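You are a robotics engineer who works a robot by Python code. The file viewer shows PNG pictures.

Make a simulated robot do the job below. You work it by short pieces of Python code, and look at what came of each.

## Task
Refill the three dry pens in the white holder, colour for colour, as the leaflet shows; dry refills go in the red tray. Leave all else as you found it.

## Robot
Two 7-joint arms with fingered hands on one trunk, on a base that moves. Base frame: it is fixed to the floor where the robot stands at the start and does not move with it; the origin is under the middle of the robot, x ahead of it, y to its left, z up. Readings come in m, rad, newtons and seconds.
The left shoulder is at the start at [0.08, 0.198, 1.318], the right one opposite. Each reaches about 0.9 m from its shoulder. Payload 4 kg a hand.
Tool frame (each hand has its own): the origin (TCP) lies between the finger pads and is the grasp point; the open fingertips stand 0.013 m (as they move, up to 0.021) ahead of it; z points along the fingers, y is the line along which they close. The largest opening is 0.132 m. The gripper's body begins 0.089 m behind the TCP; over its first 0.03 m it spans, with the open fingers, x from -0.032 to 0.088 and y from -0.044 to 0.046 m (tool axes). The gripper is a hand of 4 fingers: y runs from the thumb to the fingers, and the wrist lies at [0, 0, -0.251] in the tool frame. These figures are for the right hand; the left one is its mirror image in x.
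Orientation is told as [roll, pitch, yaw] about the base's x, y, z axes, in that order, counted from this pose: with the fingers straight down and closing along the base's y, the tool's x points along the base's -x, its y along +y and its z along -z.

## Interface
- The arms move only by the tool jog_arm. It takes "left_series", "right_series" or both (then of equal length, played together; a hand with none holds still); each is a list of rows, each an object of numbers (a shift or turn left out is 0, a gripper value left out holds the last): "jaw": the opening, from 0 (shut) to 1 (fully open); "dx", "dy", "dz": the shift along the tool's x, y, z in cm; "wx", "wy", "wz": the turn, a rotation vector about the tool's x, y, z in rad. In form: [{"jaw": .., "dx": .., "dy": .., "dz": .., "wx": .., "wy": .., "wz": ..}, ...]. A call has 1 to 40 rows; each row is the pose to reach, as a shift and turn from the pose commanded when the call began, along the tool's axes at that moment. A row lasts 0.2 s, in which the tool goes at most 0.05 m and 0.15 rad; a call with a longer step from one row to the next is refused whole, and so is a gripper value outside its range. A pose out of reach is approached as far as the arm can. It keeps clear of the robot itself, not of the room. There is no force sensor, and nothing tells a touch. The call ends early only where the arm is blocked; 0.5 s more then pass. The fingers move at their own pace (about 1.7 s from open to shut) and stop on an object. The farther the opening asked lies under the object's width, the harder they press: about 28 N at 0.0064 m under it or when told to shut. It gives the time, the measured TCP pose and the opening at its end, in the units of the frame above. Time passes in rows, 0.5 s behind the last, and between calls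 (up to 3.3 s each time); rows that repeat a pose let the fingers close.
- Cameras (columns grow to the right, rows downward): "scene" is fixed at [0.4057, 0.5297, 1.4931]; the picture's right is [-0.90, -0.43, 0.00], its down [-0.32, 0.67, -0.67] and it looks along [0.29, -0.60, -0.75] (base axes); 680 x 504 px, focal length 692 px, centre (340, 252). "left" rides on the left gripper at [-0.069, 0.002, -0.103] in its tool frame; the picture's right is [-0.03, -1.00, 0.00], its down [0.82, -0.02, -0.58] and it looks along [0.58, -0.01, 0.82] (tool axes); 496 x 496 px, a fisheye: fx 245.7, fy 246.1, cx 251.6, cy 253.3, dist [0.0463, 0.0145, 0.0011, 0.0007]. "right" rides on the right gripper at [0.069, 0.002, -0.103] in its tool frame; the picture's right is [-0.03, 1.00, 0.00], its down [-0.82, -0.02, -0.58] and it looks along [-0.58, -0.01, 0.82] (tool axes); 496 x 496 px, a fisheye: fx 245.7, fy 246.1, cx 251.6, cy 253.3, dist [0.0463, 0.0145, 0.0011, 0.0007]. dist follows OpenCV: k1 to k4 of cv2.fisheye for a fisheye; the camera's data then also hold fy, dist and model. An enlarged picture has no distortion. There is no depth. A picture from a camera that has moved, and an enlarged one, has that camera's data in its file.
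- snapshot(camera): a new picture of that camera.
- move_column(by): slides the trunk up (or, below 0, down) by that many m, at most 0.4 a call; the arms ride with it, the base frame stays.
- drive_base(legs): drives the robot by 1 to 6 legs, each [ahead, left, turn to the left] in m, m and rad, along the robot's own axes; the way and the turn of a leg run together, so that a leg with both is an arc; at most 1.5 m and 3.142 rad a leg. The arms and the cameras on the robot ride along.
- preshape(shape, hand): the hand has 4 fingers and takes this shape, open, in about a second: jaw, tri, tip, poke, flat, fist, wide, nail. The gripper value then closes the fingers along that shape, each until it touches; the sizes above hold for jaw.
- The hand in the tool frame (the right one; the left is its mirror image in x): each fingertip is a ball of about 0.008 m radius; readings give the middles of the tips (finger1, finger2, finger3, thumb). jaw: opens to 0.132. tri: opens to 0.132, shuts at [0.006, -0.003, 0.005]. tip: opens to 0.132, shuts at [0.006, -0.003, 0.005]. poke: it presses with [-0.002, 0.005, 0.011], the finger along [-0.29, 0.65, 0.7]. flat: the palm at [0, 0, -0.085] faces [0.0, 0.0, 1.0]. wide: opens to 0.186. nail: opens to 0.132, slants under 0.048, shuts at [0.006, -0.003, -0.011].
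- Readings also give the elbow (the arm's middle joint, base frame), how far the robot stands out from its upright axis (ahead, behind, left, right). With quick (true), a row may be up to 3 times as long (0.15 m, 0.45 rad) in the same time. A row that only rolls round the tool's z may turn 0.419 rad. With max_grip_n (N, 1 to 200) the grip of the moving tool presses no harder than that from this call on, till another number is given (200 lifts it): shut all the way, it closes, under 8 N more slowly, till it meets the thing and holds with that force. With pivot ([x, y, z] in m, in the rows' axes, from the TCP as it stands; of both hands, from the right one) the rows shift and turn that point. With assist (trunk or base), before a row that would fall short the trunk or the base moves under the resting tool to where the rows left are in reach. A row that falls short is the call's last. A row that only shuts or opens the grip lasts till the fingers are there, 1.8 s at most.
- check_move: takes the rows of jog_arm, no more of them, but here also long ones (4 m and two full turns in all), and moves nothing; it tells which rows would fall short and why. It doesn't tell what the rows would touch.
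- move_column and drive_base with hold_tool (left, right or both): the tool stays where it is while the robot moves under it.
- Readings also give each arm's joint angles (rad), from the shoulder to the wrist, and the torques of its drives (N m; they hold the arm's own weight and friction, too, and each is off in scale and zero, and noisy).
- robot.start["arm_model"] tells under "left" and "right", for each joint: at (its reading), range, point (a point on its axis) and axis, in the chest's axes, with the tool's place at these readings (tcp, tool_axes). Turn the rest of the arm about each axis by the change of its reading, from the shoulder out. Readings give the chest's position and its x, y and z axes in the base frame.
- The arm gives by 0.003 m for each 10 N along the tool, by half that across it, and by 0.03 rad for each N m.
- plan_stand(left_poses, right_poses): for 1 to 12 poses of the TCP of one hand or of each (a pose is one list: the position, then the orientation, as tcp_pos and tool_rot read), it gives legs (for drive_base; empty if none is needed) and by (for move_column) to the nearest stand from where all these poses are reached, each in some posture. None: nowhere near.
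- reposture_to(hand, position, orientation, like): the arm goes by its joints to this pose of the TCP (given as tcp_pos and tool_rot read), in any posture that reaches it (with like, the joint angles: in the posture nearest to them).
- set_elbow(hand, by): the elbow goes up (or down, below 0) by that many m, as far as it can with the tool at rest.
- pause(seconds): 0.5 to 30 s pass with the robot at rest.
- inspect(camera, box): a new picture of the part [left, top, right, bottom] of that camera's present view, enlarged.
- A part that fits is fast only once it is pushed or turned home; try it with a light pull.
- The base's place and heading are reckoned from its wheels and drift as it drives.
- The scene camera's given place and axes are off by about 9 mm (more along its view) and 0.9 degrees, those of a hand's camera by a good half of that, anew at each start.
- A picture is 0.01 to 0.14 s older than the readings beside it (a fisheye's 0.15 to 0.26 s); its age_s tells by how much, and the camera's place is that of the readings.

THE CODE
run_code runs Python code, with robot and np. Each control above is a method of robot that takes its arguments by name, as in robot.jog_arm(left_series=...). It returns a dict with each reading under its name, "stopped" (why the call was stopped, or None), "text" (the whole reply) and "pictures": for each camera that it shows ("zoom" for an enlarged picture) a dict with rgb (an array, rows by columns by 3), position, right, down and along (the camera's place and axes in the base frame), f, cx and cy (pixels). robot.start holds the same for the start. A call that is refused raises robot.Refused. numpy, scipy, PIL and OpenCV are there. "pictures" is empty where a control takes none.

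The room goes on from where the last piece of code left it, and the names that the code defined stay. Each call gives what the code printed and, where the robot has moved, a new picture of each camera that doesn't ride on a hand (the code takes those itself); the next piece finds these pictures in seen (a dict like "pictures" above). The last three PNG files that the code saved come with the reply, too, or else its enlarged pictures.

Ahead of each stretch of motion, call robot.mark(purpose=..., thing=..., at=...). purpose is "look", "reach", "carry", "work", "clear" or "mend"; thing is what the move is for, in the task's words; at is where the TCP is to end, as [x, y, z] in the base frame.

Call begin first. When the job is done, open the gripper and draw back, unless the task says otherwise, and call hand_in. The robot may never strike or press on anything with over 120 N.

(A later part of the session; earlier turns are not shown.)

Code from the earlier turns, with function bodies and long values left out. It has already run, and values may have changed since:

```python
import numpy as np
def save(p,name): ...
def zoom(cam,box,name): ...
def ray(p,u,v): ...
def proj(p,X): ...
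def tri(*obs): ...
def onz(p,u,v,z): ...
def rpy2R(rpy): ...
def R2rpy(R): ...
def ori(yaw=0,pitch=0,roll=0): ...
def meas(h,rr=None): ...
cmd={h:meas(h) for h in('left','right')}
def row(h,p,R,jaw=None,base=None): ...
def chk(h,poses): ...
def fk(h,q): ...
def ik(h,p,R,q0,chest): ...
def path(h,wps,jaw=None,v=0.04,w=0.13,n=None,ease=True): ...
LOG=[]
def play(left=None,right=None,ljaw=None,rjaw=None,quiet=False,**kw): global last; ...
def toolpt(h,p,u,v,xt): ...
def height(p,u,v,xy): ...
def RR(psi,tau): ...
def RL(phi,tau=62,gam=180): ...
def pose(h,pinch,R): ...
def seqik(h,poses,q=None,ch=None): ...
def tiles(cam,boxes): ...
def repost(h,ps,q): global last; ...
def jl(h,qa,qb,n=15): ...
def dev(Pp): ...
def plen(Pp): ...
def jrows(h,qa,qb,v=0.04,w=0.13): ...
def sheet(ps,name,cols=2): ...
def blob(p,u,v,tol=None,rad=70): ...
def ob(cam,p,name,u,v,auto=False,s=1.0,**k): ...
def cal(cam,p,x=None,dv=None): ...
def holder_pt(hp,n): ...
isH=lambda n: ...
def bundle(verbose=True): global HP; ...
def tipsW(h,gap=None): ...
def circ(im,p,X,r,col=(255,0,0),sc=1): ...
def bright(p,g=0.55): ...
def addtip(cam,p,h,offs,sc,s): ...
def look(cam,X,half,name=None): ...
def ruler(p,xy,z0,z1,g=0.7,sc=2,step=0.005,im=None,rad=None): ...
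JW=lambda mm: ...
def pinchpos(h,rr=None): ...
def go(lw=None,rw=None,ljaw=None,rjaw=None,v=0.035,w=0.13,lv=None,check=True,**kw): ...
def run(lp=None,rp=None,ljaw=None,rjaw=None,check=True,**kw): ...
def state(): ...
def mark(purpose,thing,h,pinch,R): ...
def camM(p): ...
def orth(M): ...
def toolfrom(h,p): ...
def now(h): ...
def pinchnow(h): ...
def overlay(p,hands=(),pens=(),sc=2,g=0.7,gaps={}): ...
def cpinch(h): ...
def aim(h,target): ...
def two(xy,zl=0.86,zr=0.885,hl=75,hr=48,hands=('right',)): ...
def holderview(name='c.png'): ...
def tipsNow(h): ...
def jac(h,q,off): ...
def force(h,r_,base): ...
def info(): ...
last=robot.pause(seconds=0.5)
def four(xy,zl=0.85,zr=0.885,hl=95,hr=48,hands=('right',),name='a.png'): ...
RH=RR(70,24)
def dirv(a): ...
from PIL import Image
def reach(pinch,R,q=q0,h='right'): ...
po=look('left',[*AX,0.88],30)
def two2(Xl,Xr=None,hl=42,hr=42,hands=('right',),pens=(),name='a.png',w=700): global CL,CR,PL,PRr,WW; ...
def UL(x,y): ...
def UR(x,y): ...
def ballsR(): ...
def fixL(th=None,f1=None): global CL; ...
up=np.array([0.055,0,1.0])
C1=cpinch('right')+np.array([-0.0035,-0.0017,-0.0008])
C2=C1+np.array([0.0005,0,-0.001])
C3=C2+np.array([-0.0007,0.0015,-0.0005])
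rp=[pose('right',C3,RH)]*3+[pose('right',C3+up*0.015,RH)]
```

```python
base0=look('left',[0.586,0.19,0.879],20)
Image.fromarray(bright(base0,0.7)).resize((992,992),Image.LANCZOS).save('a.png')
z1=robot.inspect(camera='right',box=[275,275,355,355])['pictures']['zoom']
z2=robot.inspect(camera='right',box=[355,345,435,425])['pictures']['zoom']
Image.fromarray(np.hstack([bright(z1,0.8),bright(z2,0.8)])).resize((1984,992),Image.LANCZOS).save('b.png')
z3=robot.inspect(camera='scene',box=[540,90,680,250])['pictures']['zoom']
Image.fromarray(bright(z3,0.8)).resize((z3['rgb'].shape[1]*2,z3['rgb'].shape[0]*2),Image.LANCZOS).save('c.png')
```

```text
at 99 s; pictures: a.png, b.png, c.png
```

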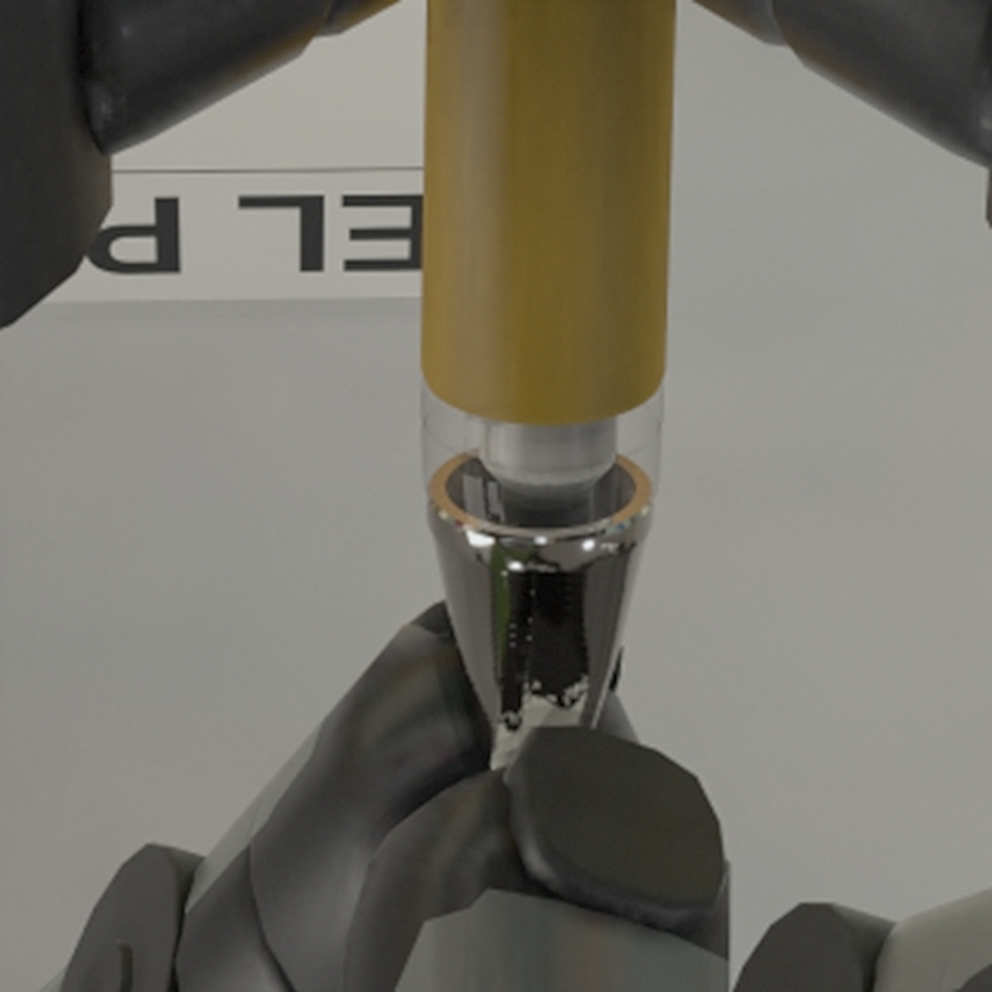

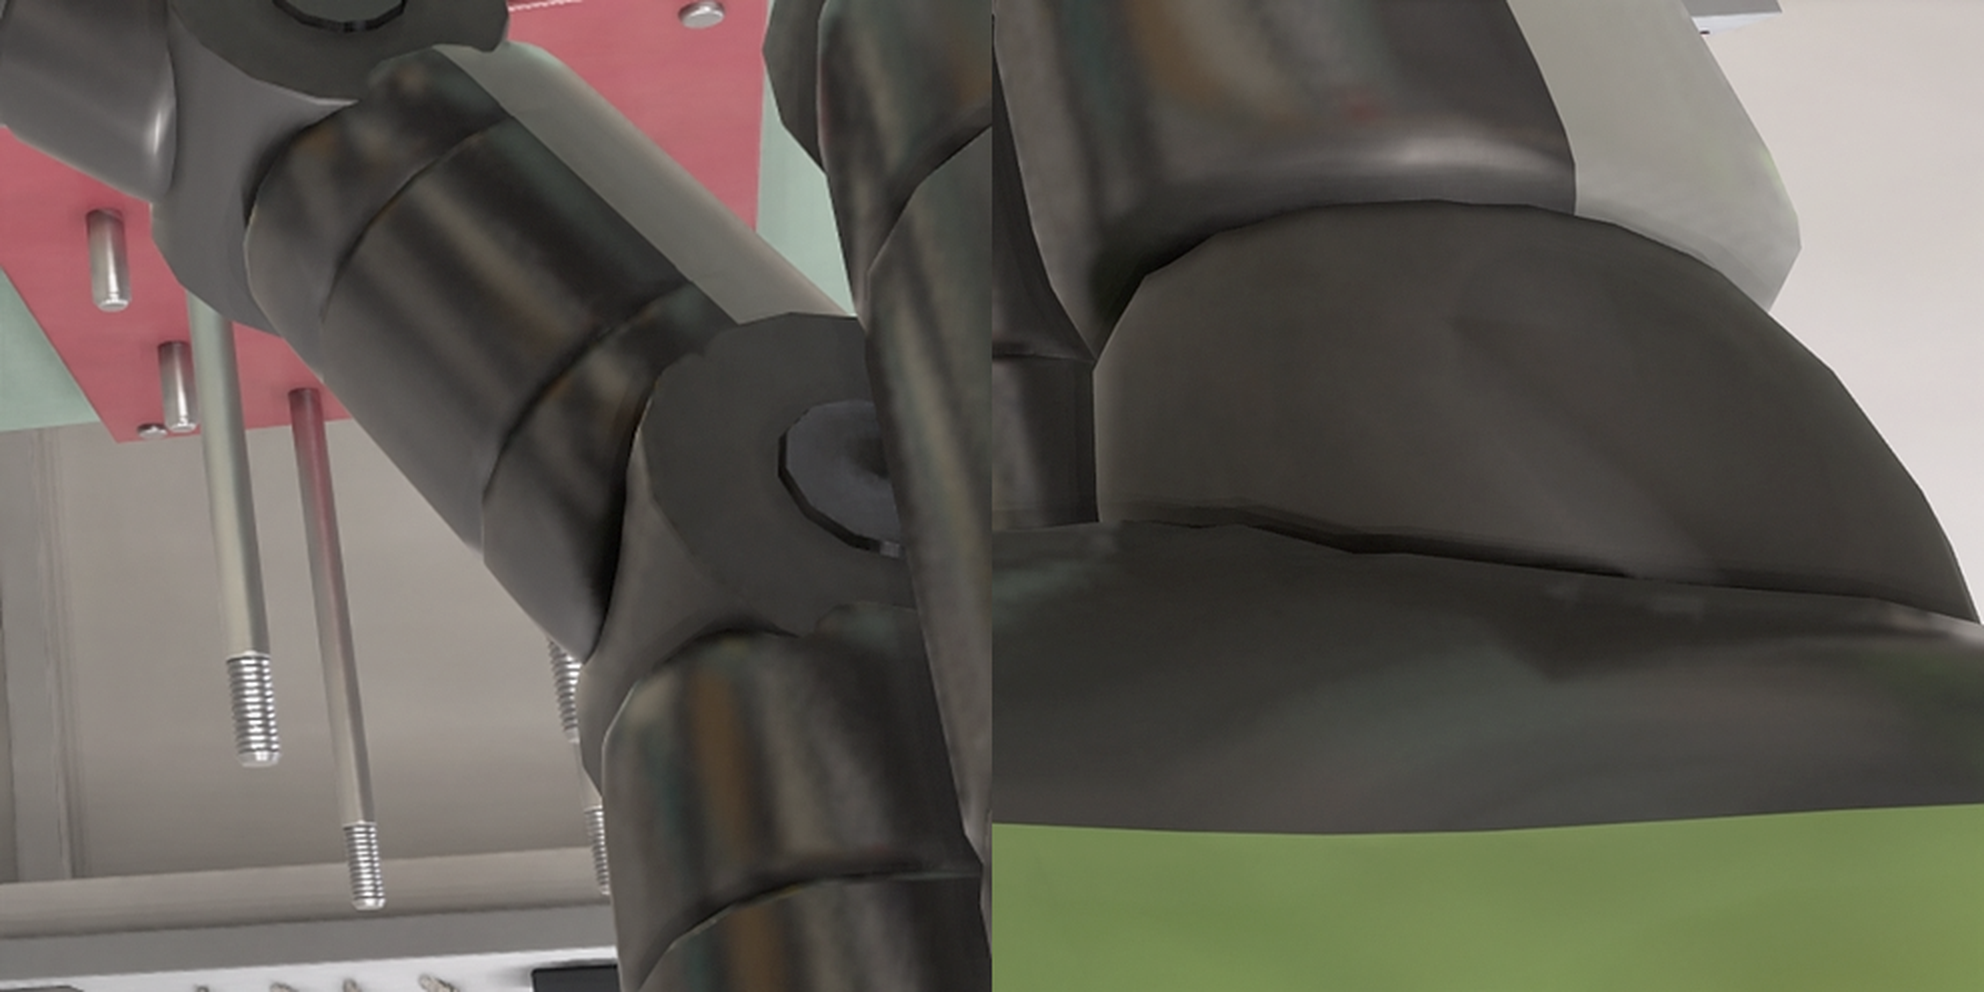

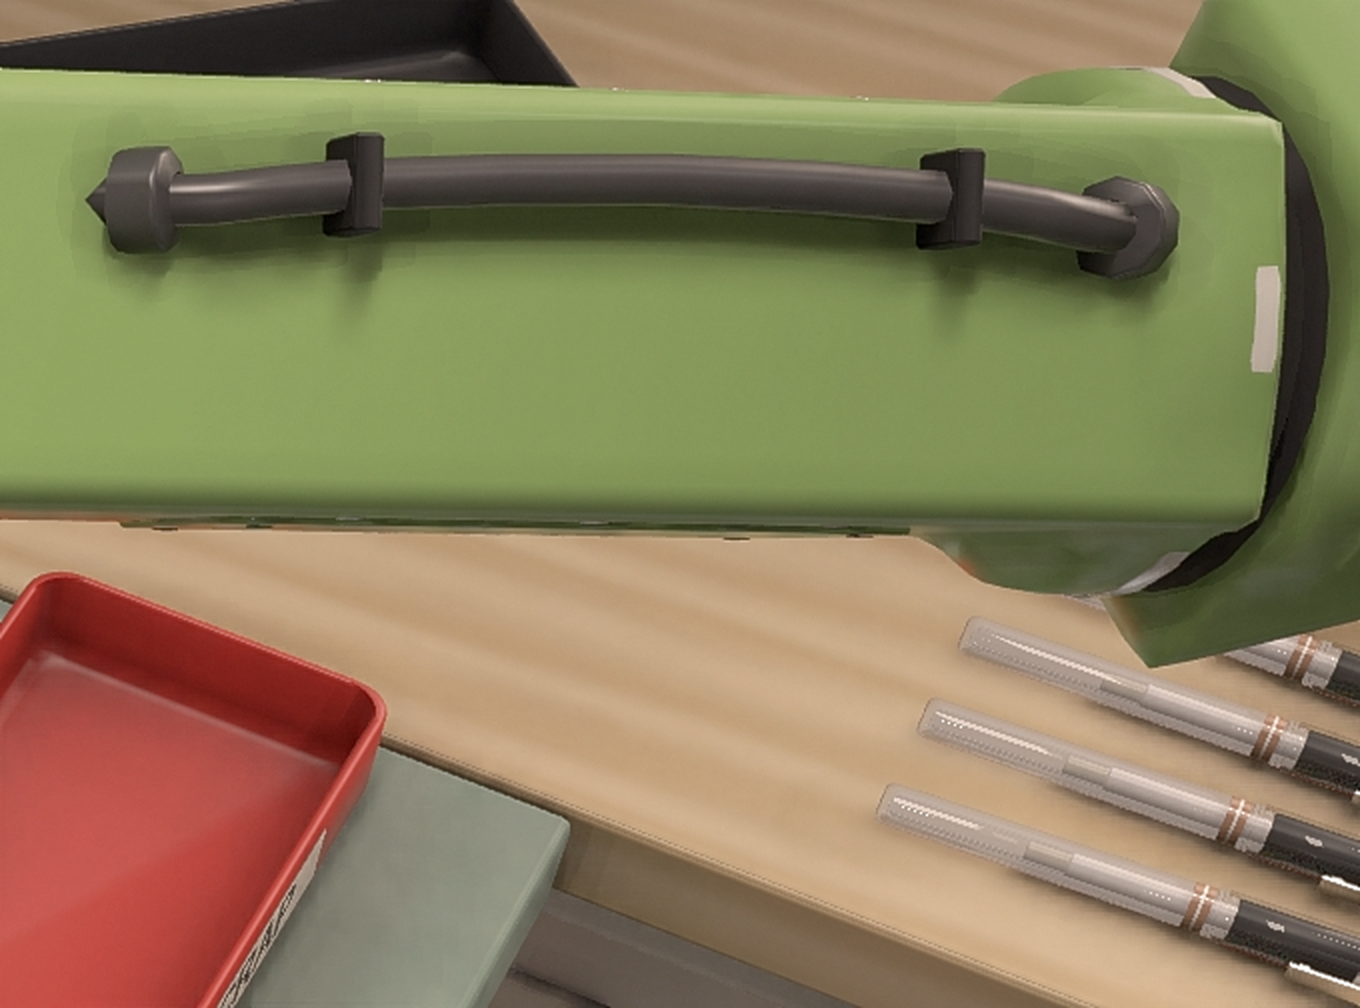

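```python
z3=robot.inspect(camera='scene',box=[85,95,198,179])['pictures']['zoom']
Image.fromarray(bright(z3,0.7)).resize((1360,1008),Image.LANCZOS).save('a.png')
z4=robot.inspect(camera='scene',box=[80,190,193,274])['pictures']['zoom']
Image.fromarray(bright(z4,0.7)).resize((1360,1008),Image.LANCZOS).save('b.png')
z5=robot.inspect(camera='scene',box=[240,50,280,80])['pictures']['zoom']
Image.fromarray(bright(z5,0.7)).resize((1360,1008),Image.LANCZOS).save('c.png')
print(z5['f'],z3['f'])
```

```text
11077.8 4154.2
at 99 s; pictures: a.png, b.png, c.png
```

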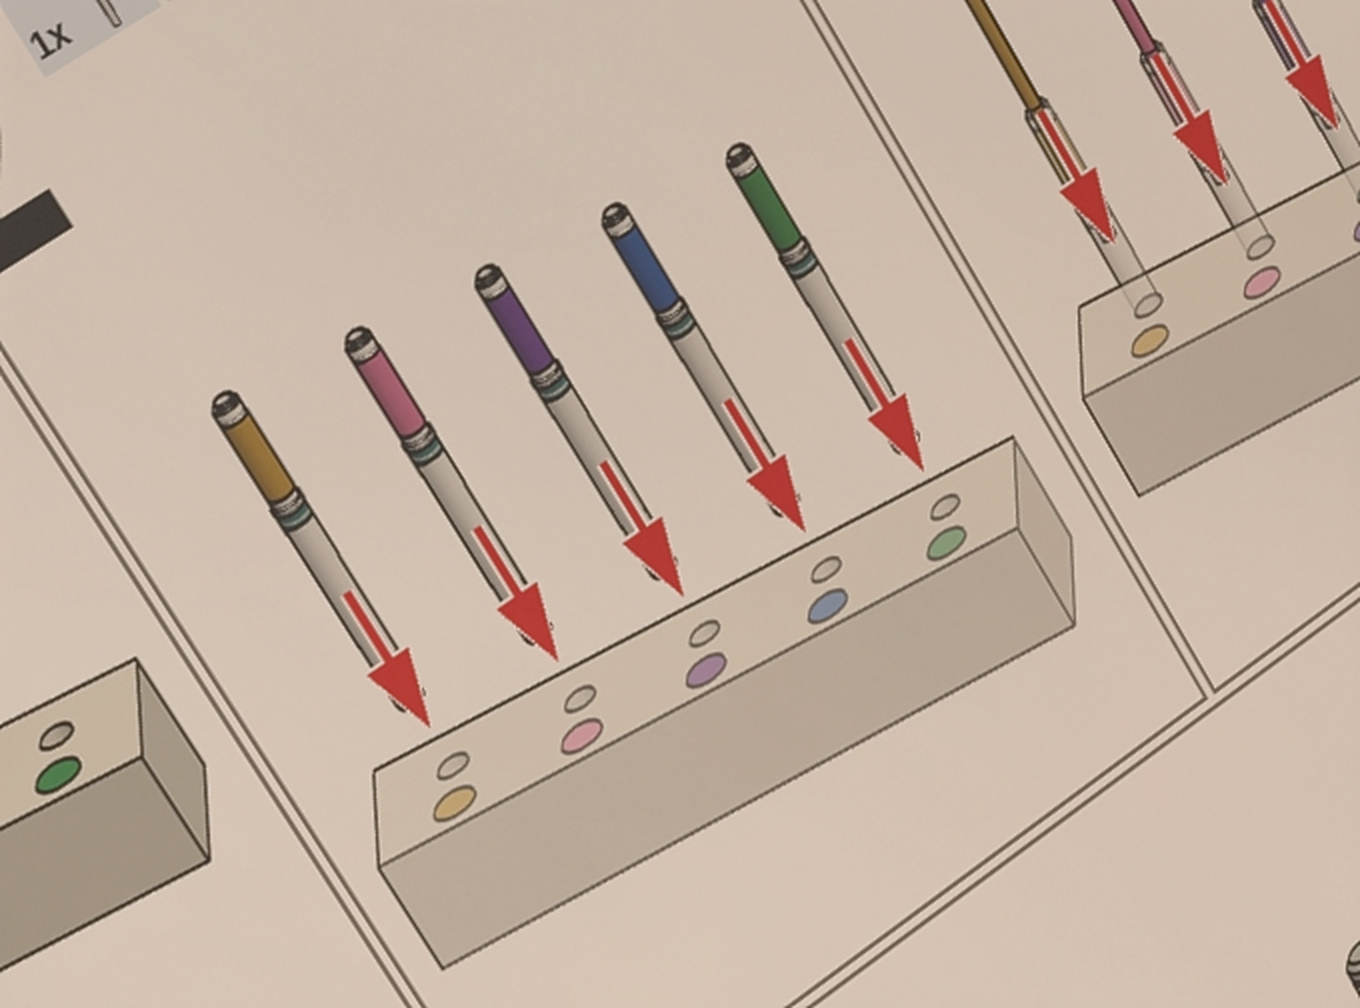

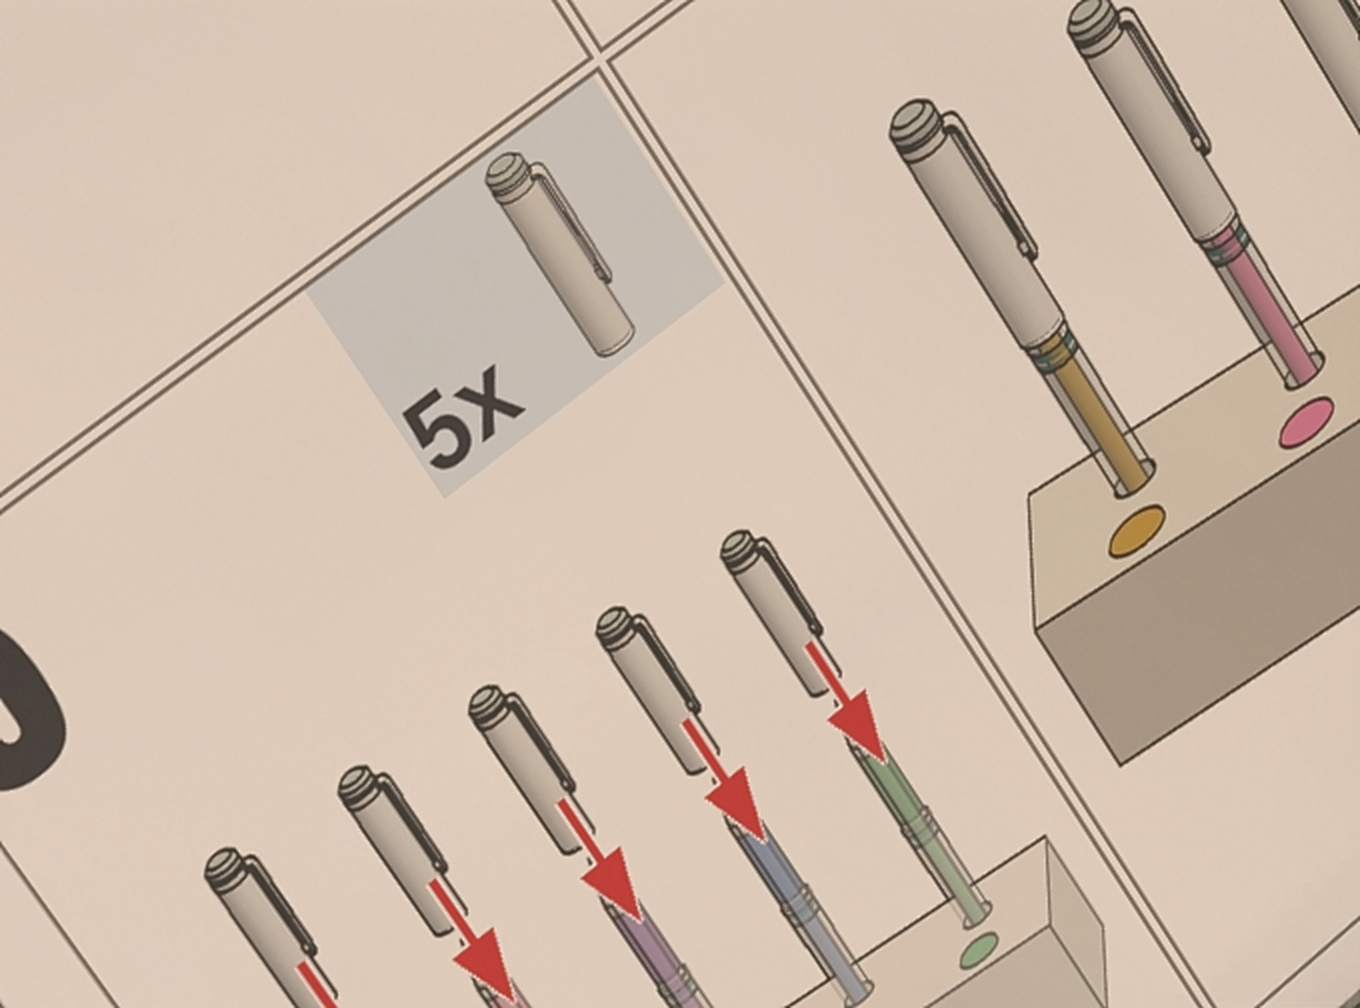

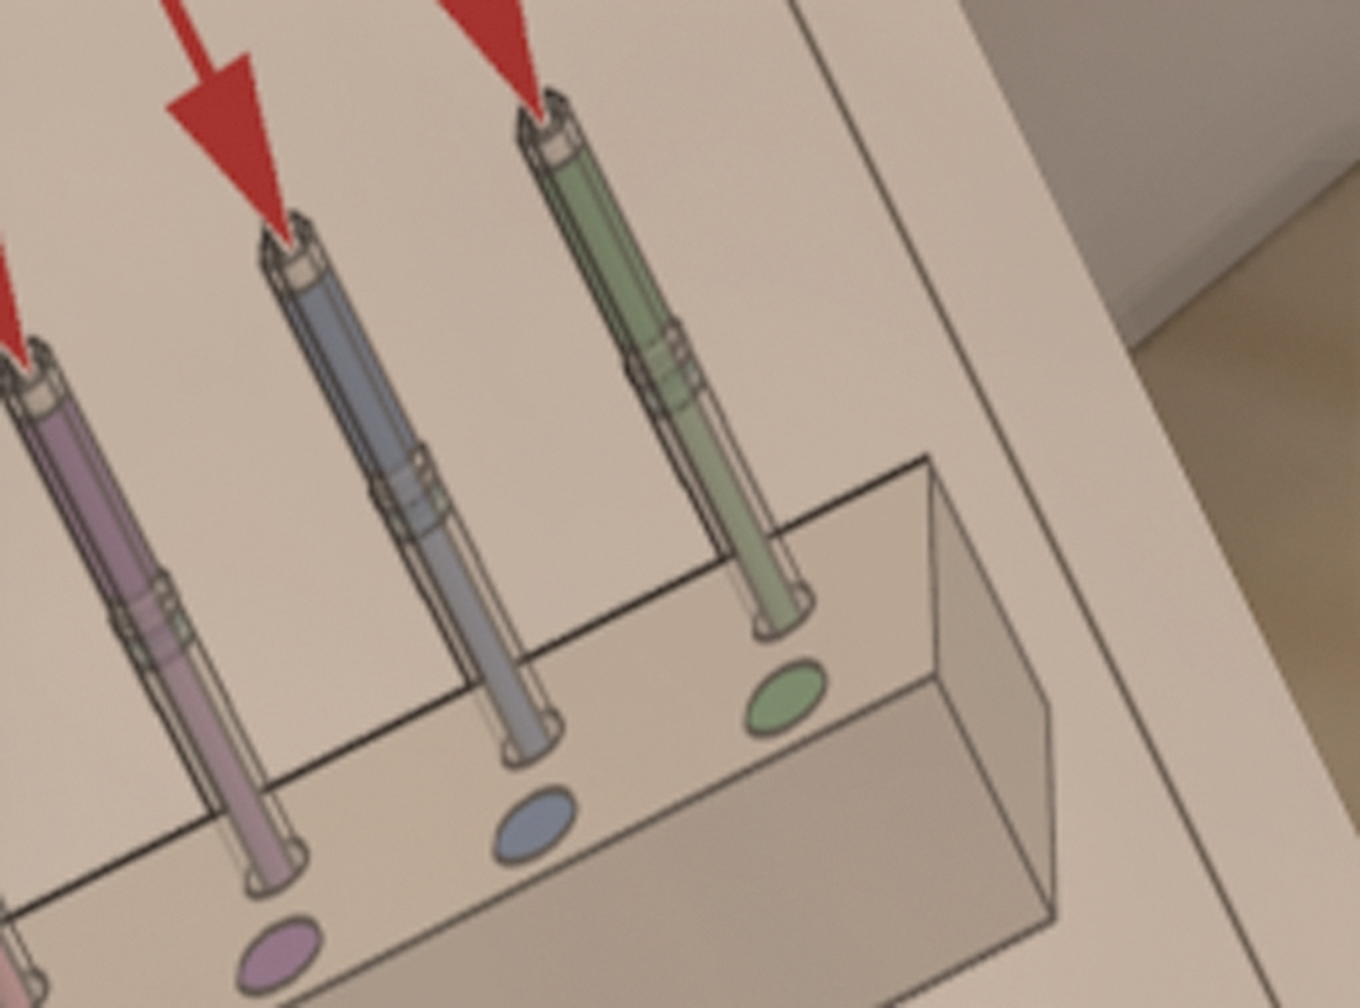

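```python
z5=robot.inspect(camera='scene',box=[120,103,160,133])['pictures']['zoom']
Image.fromarray(bright(z5,0.7)).resize((1360,1008),Image.LANCZOS).save('c.png')
im=Image.fromarray(bright(z3,0.7)).crop((230,55,410,200)).resize((1260,1015),Image.BICUBIC).save('a.png')
# older pictures: hand camera near the leaflet
Image.fromarray(bright(po,0.5)).crop((180,180,320,320)).resize((980,980),Image.BICUBIC).save('b.png')
```

```text
at 99 s; pictures: c.png, a.png, b.png
```

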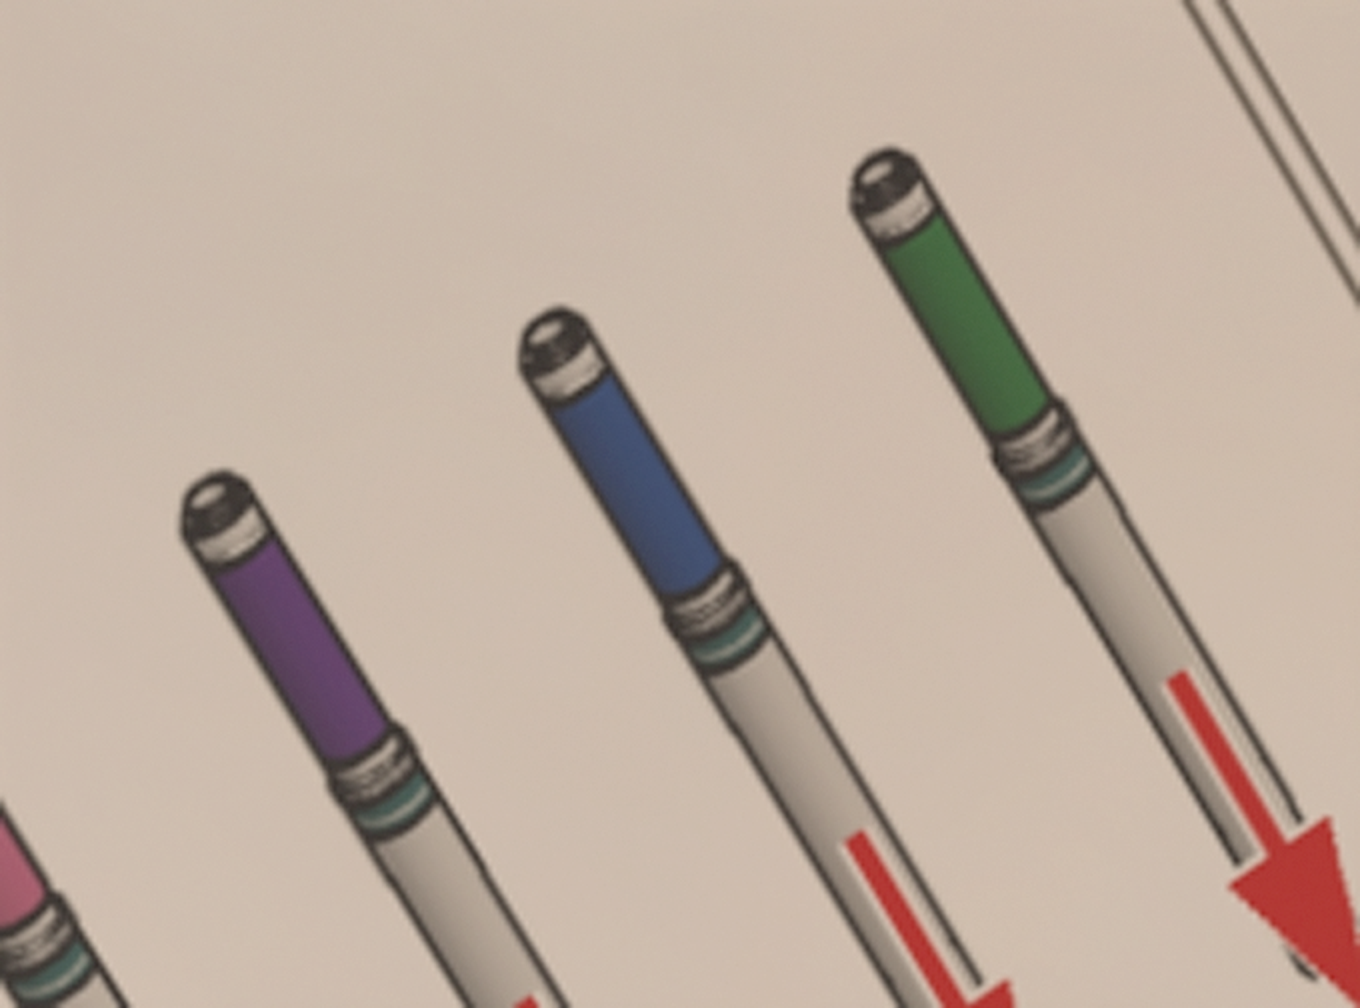

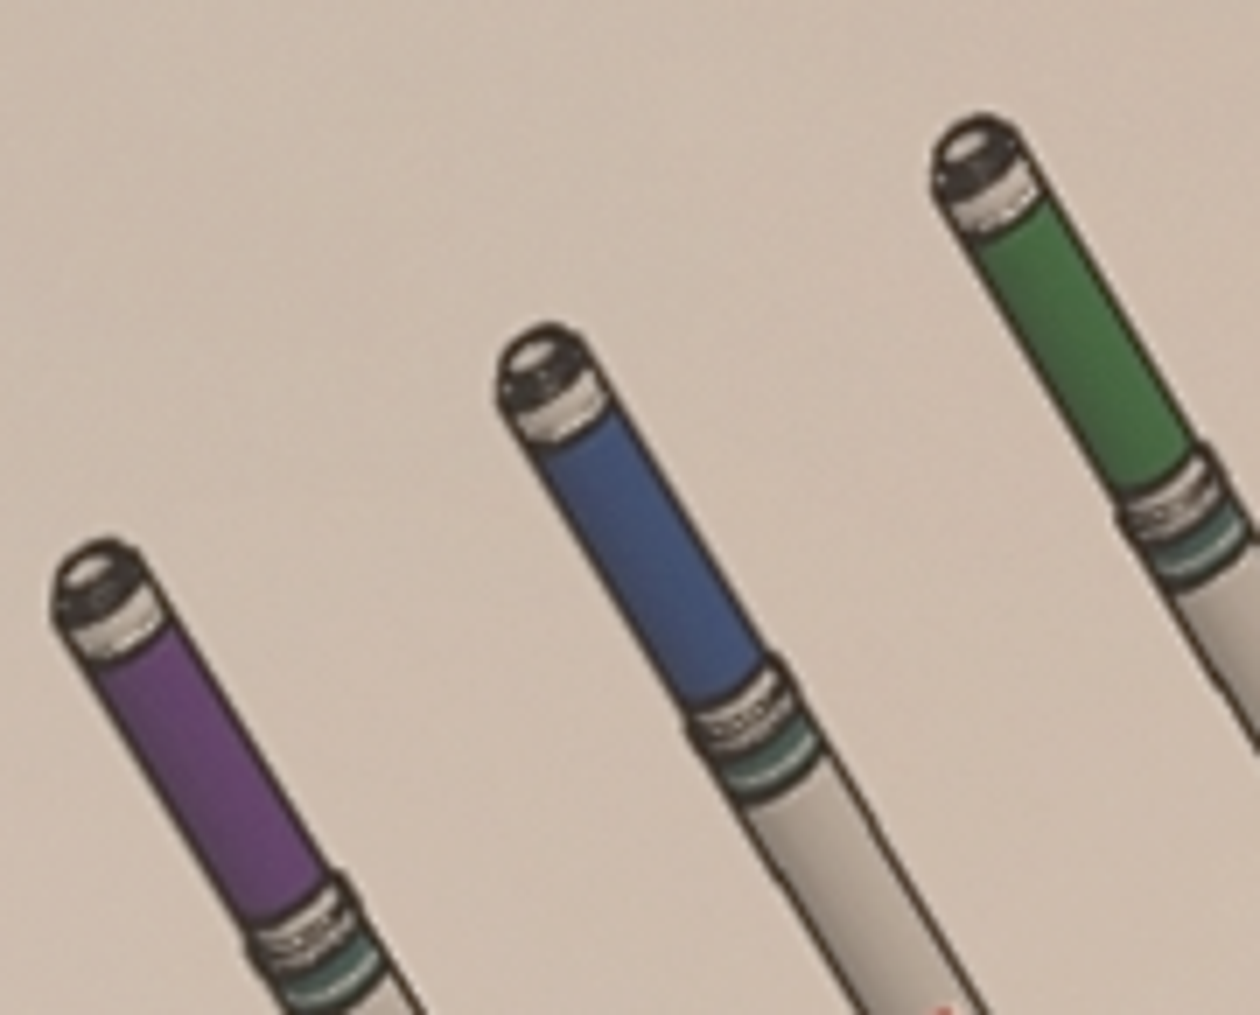

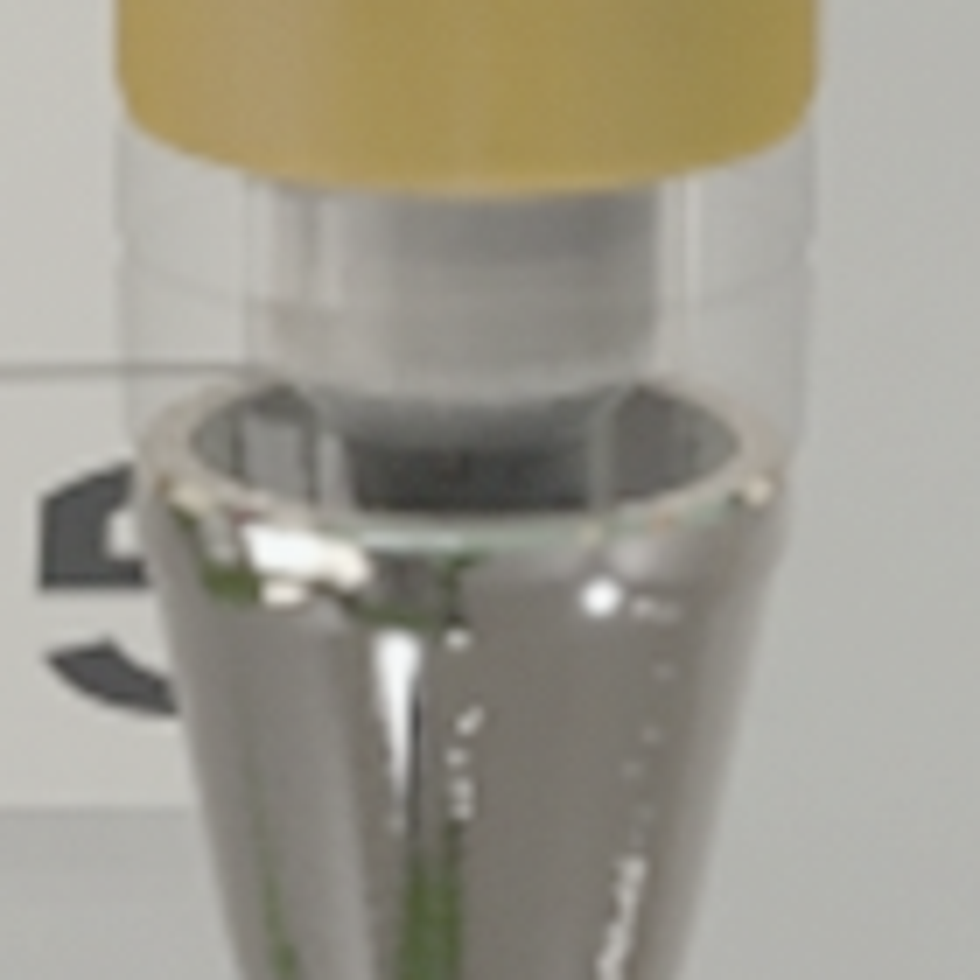

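```python
C4=C3+up*0.0025+np.array([0,0.0003,0])
mark('mend','orange pen cone: grip anew','right',C4,RH)
run(None,[cmd['right'],pose('right',C4,RH),pose('right',C4,RH)],rjaw=JW(12))
info()
BR=np.array(last['right_joint torques'])
two2([0.586,0.19,0.887],hl=42,hr=45,hands=(),name='a.png')
```

```text
left t 100.8 pinch [0.555  0.1943 0.8134] err [-5.4 -0.9 -0. ] [-0.    -0.004  0.002] gap 0.0 tips y [0.0058, 0.0065, -0.008, -0.0058]
right t 100.8 pinch [0.584  0.1909 0.8834] err [ 0.4 -0.9 -1.4] [-0.004  0.003 -0.004] gap 0.013 tips y [0.0133, 0.0134, -0.0142, -0.0145]
tips [ 5.8  6.3  6.5  5.3 -8.   5.1 -5.8  4.5] [ 13.3   4.7  13.4   5.6 -14.2   4.8 -14.5   4.6]
F L [ 8.5 -1.  -3.1] R [-0.   0.2  0. ]
[0.5554 0.1951 0.8141] [0.5856 0.1915 0.8835]
at 101 s; pictures: scene, a.png
```

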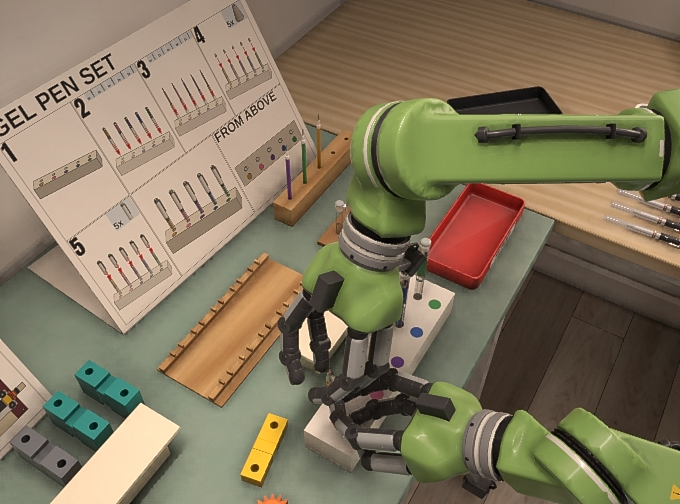

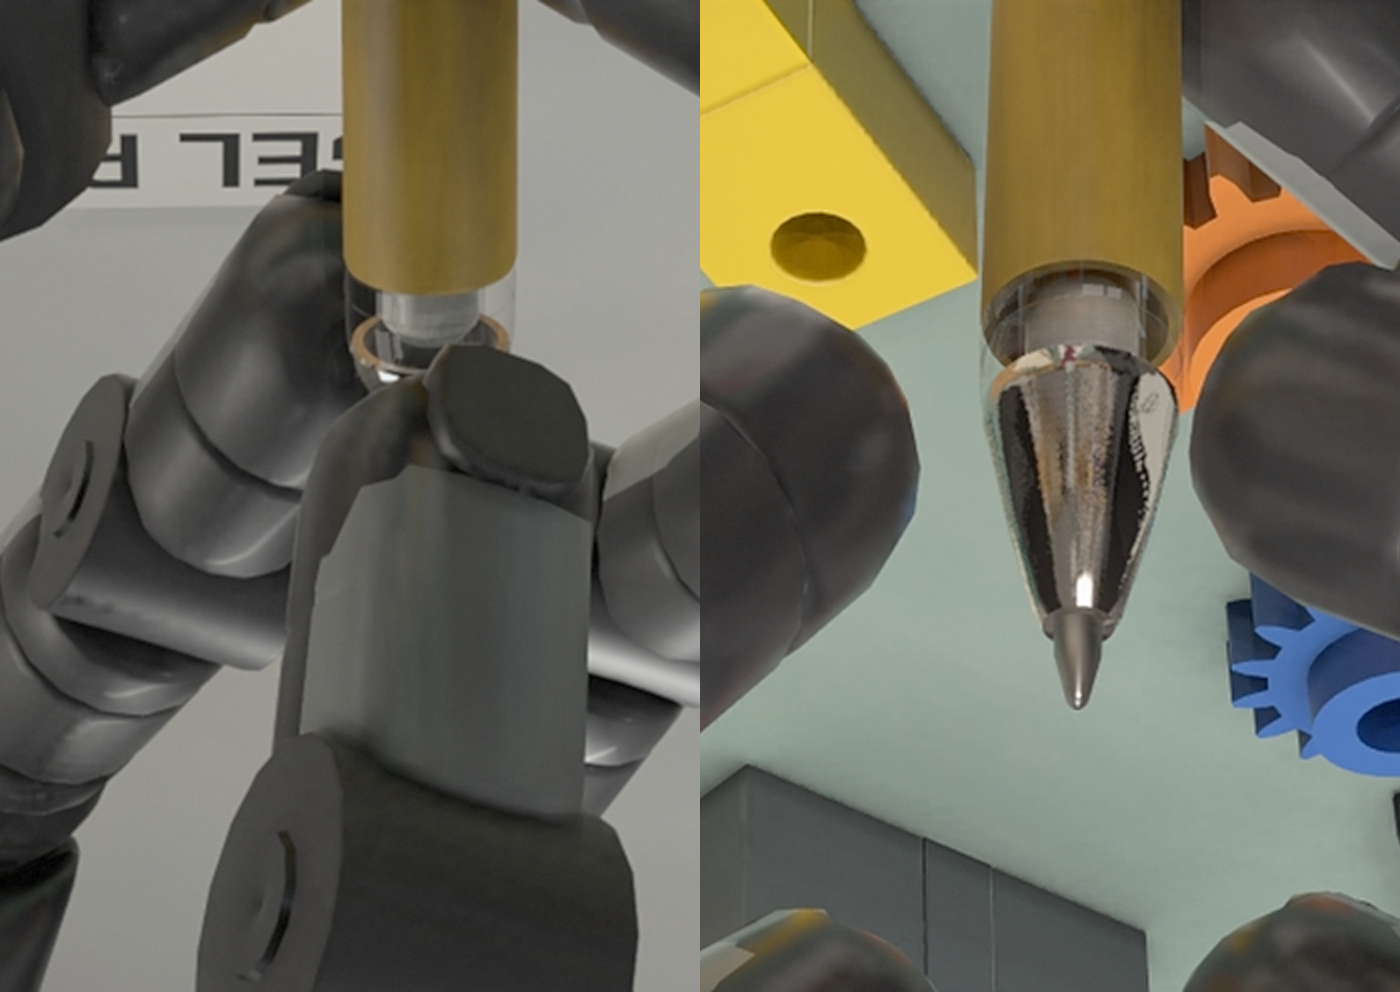

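```python
C5=C4+np.array([-0.0005,0.0022,0.0003])
mark('reach','orange pen cone','right',C5,RH)
run(None,[pose('right',C5,RH)]*3,rjaw=[JW(12),JW(12),0],max_grip_n=7)
info()
two2([0.586,0.19,0.887],hl=42,hr=45,hands=(),name='a.png')
PA=(PL,PRr)
```

```text
left t 103.1 pinch [0.555  0.1943 0.8134] err [-5.4 -0.9 -0. ] [-0.    -0.004  0.002] gap 0.0 tips y [0.0058, 0.0065, -0.008, -0.0058]
right t 103.1 pinch [0.5847 0.1947 0.8849] err [ 1.6  0.7 -0.2] [-0.004  0.003 -0.004] gap 0.0013 tips y [0.009, 0.0049, -0.0067, -0.0091]
tips [ 5.8  6.3  6.5  5.3 -8.   5.1 -5.8  4.5] [ 9.   5.   4.9  4.6 -6.7  3.7 -9.1  5.2]
F L [ 3.7 -1.1  0.4] R [-1.6  0.6 -0.9]
[0.5554 0.1951 0.8141] [0.5856 0.1931 0.8852]
at 103 s; pictures: scene, a.png
```

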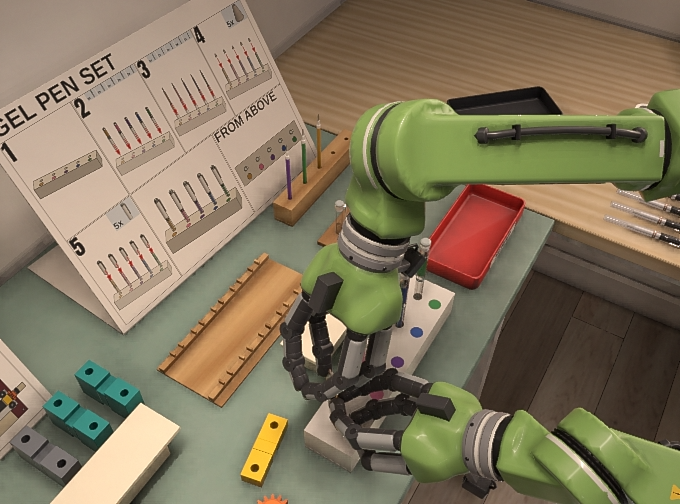

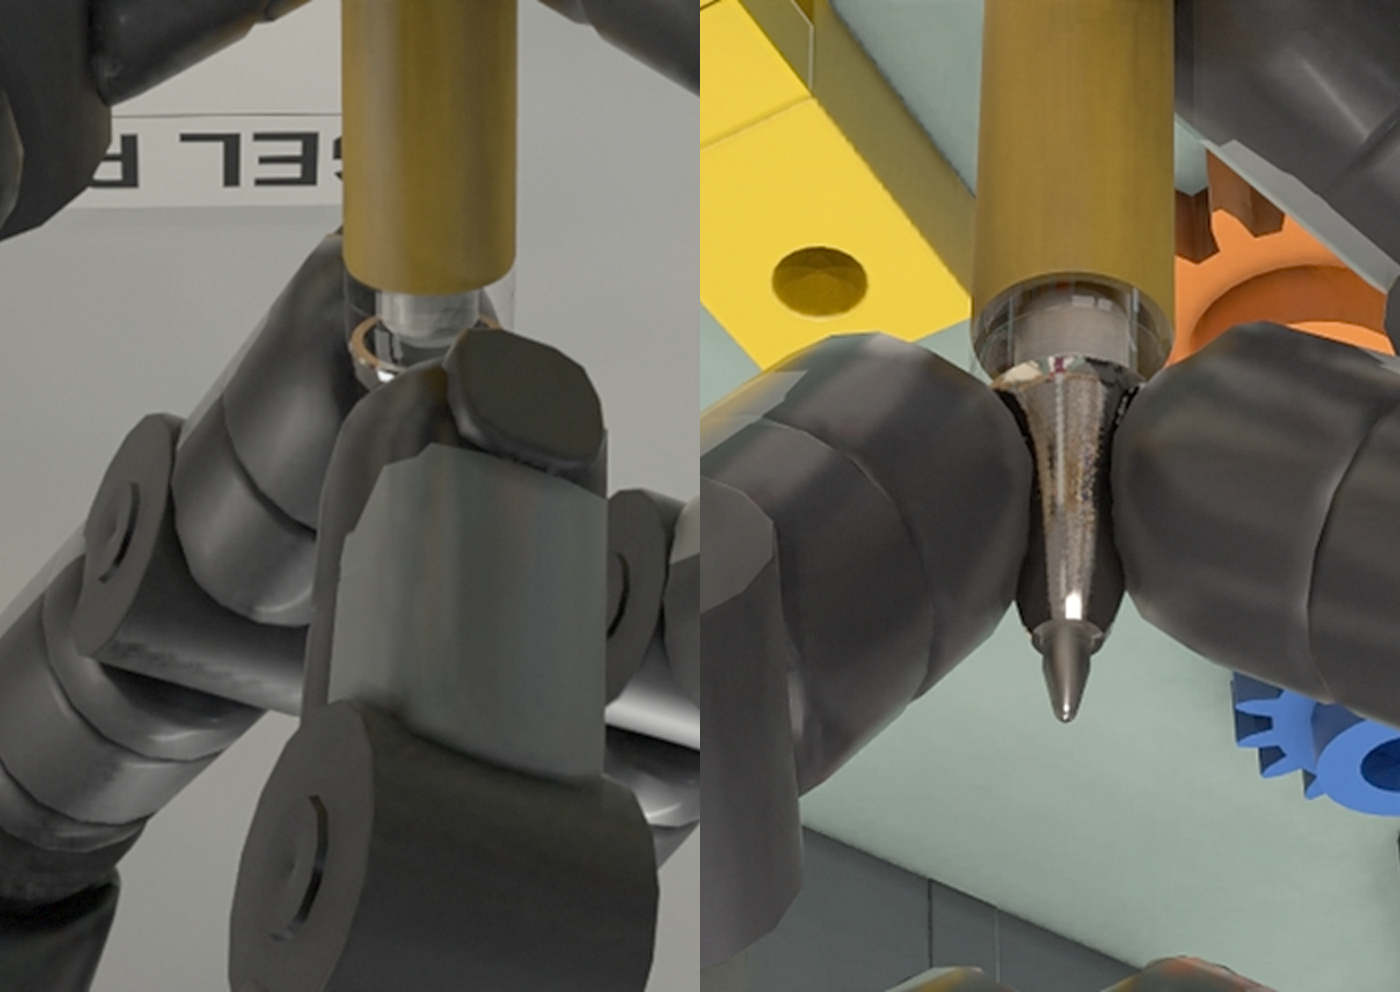

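```python
mark('work','orange pen cone: light pull','right',C5+up*0.005,RH)
run(None,[pose('right',C5+up*0.005,RH)],rjaw=0)
info()
two2([0.586,0.19,0.887],hl=42,hr=45,hands=(),name='a.png')
print(PL.get('age_s'),PRr.get('age_s'),PL.keys())
```

```text
left t 103.7 pinch [0.555  0.1945 0.8134] err [-5.4 -0.7 -0. ] [-0.002 -0.003  0.   ] gap 0.0 tips y [0.0058, 0.0065, -0.008, -0.0058]
right t 103.7 pinch [0.5844 0.1949 0.887 ] err [ 1.   0.9 -3.1] [-0.004  0.004 -0.004] gap 0.0012 tips y [0.0082, 0.0049, -0.0067, -0.0092]
tips [ 5.8  6.3  6.5  5.3 -8.   5.1 -5.8  4.5] [ 8.2  5.3  4.9  4.6 -6.7  3.7 -9.2  4.9]
F L [ 8.6 -1.3 -3.1] R [-0.6 -0.1  2.8]
[0.5554 0.1952 0.8141] [0.5848 0.1941 0.8872]
0.171 0.197 dict_keys(['position', 'right', 'down', 'along', 'f', 'cx', 'cy', 'age_s', 'rgb', 'cam'])
at 104 s; pictures: scene, a.png
```

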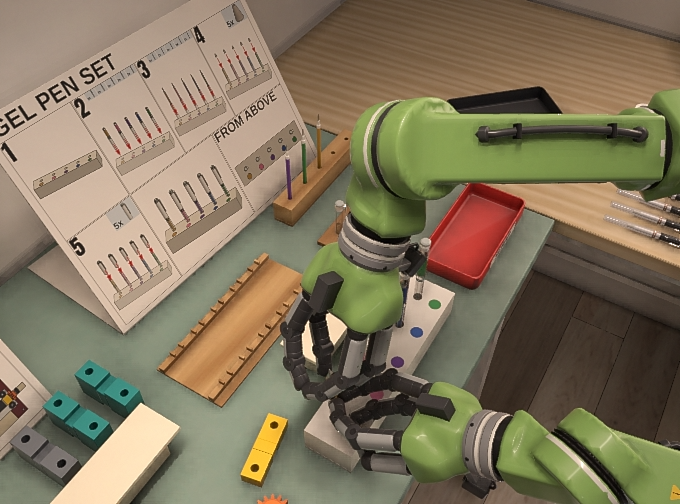

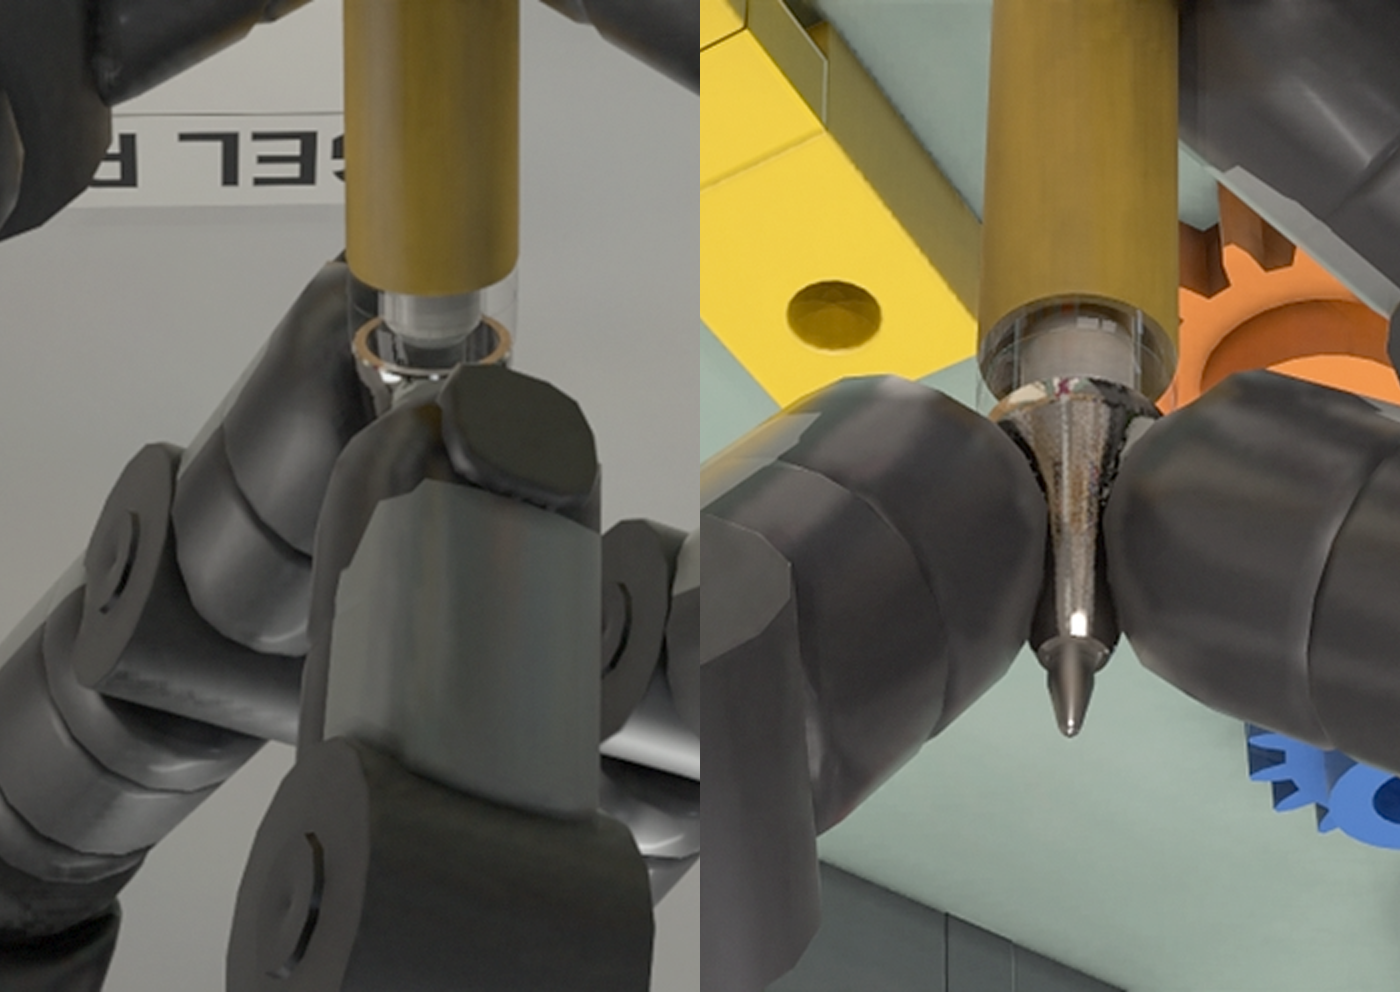

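```python
mark('work','orange pen cone: pull','right',C5+up*0.010,RH)
run(None,[pose('right',C5+up*0.010,RH)],rjaw=0)
info()
two2([0.586,0.19,0.887],hl=42,hr=45,hands=(),name='a.png')
```

```text
left t 104.3 pinch [0.555  0.1948 0.8134] err [-5.4 -0.4 -0. ] [-0.002 -0.003  0.001] gap 0.0 tips y [0.0058, 0.0052, -0.0086, -0.0058]
right t 104.3 pinch [0.5844 0.1938 0.8952] err [ 0.8 -0.2  0.1] [-0.003  0.    -0.003] gap 0.0008 tips y [0.0041, 0.0049, -0.0067, -0.0039]
tips [ 5.8  6.3  5.2  5.4 -8.6  6.3 -5.8  4.5] [ 4.1  3.   4.9  4.6 -6.7  3.7 -3.9  2.3]
F L [ 6.2 -3.  -1.5] R [ 0.8  1.9 -2.3]
[0.5552 0.1951 0.8144] [0.5831 0.1942 0.8968]
at 104 s; pictures: scene, a.png
```

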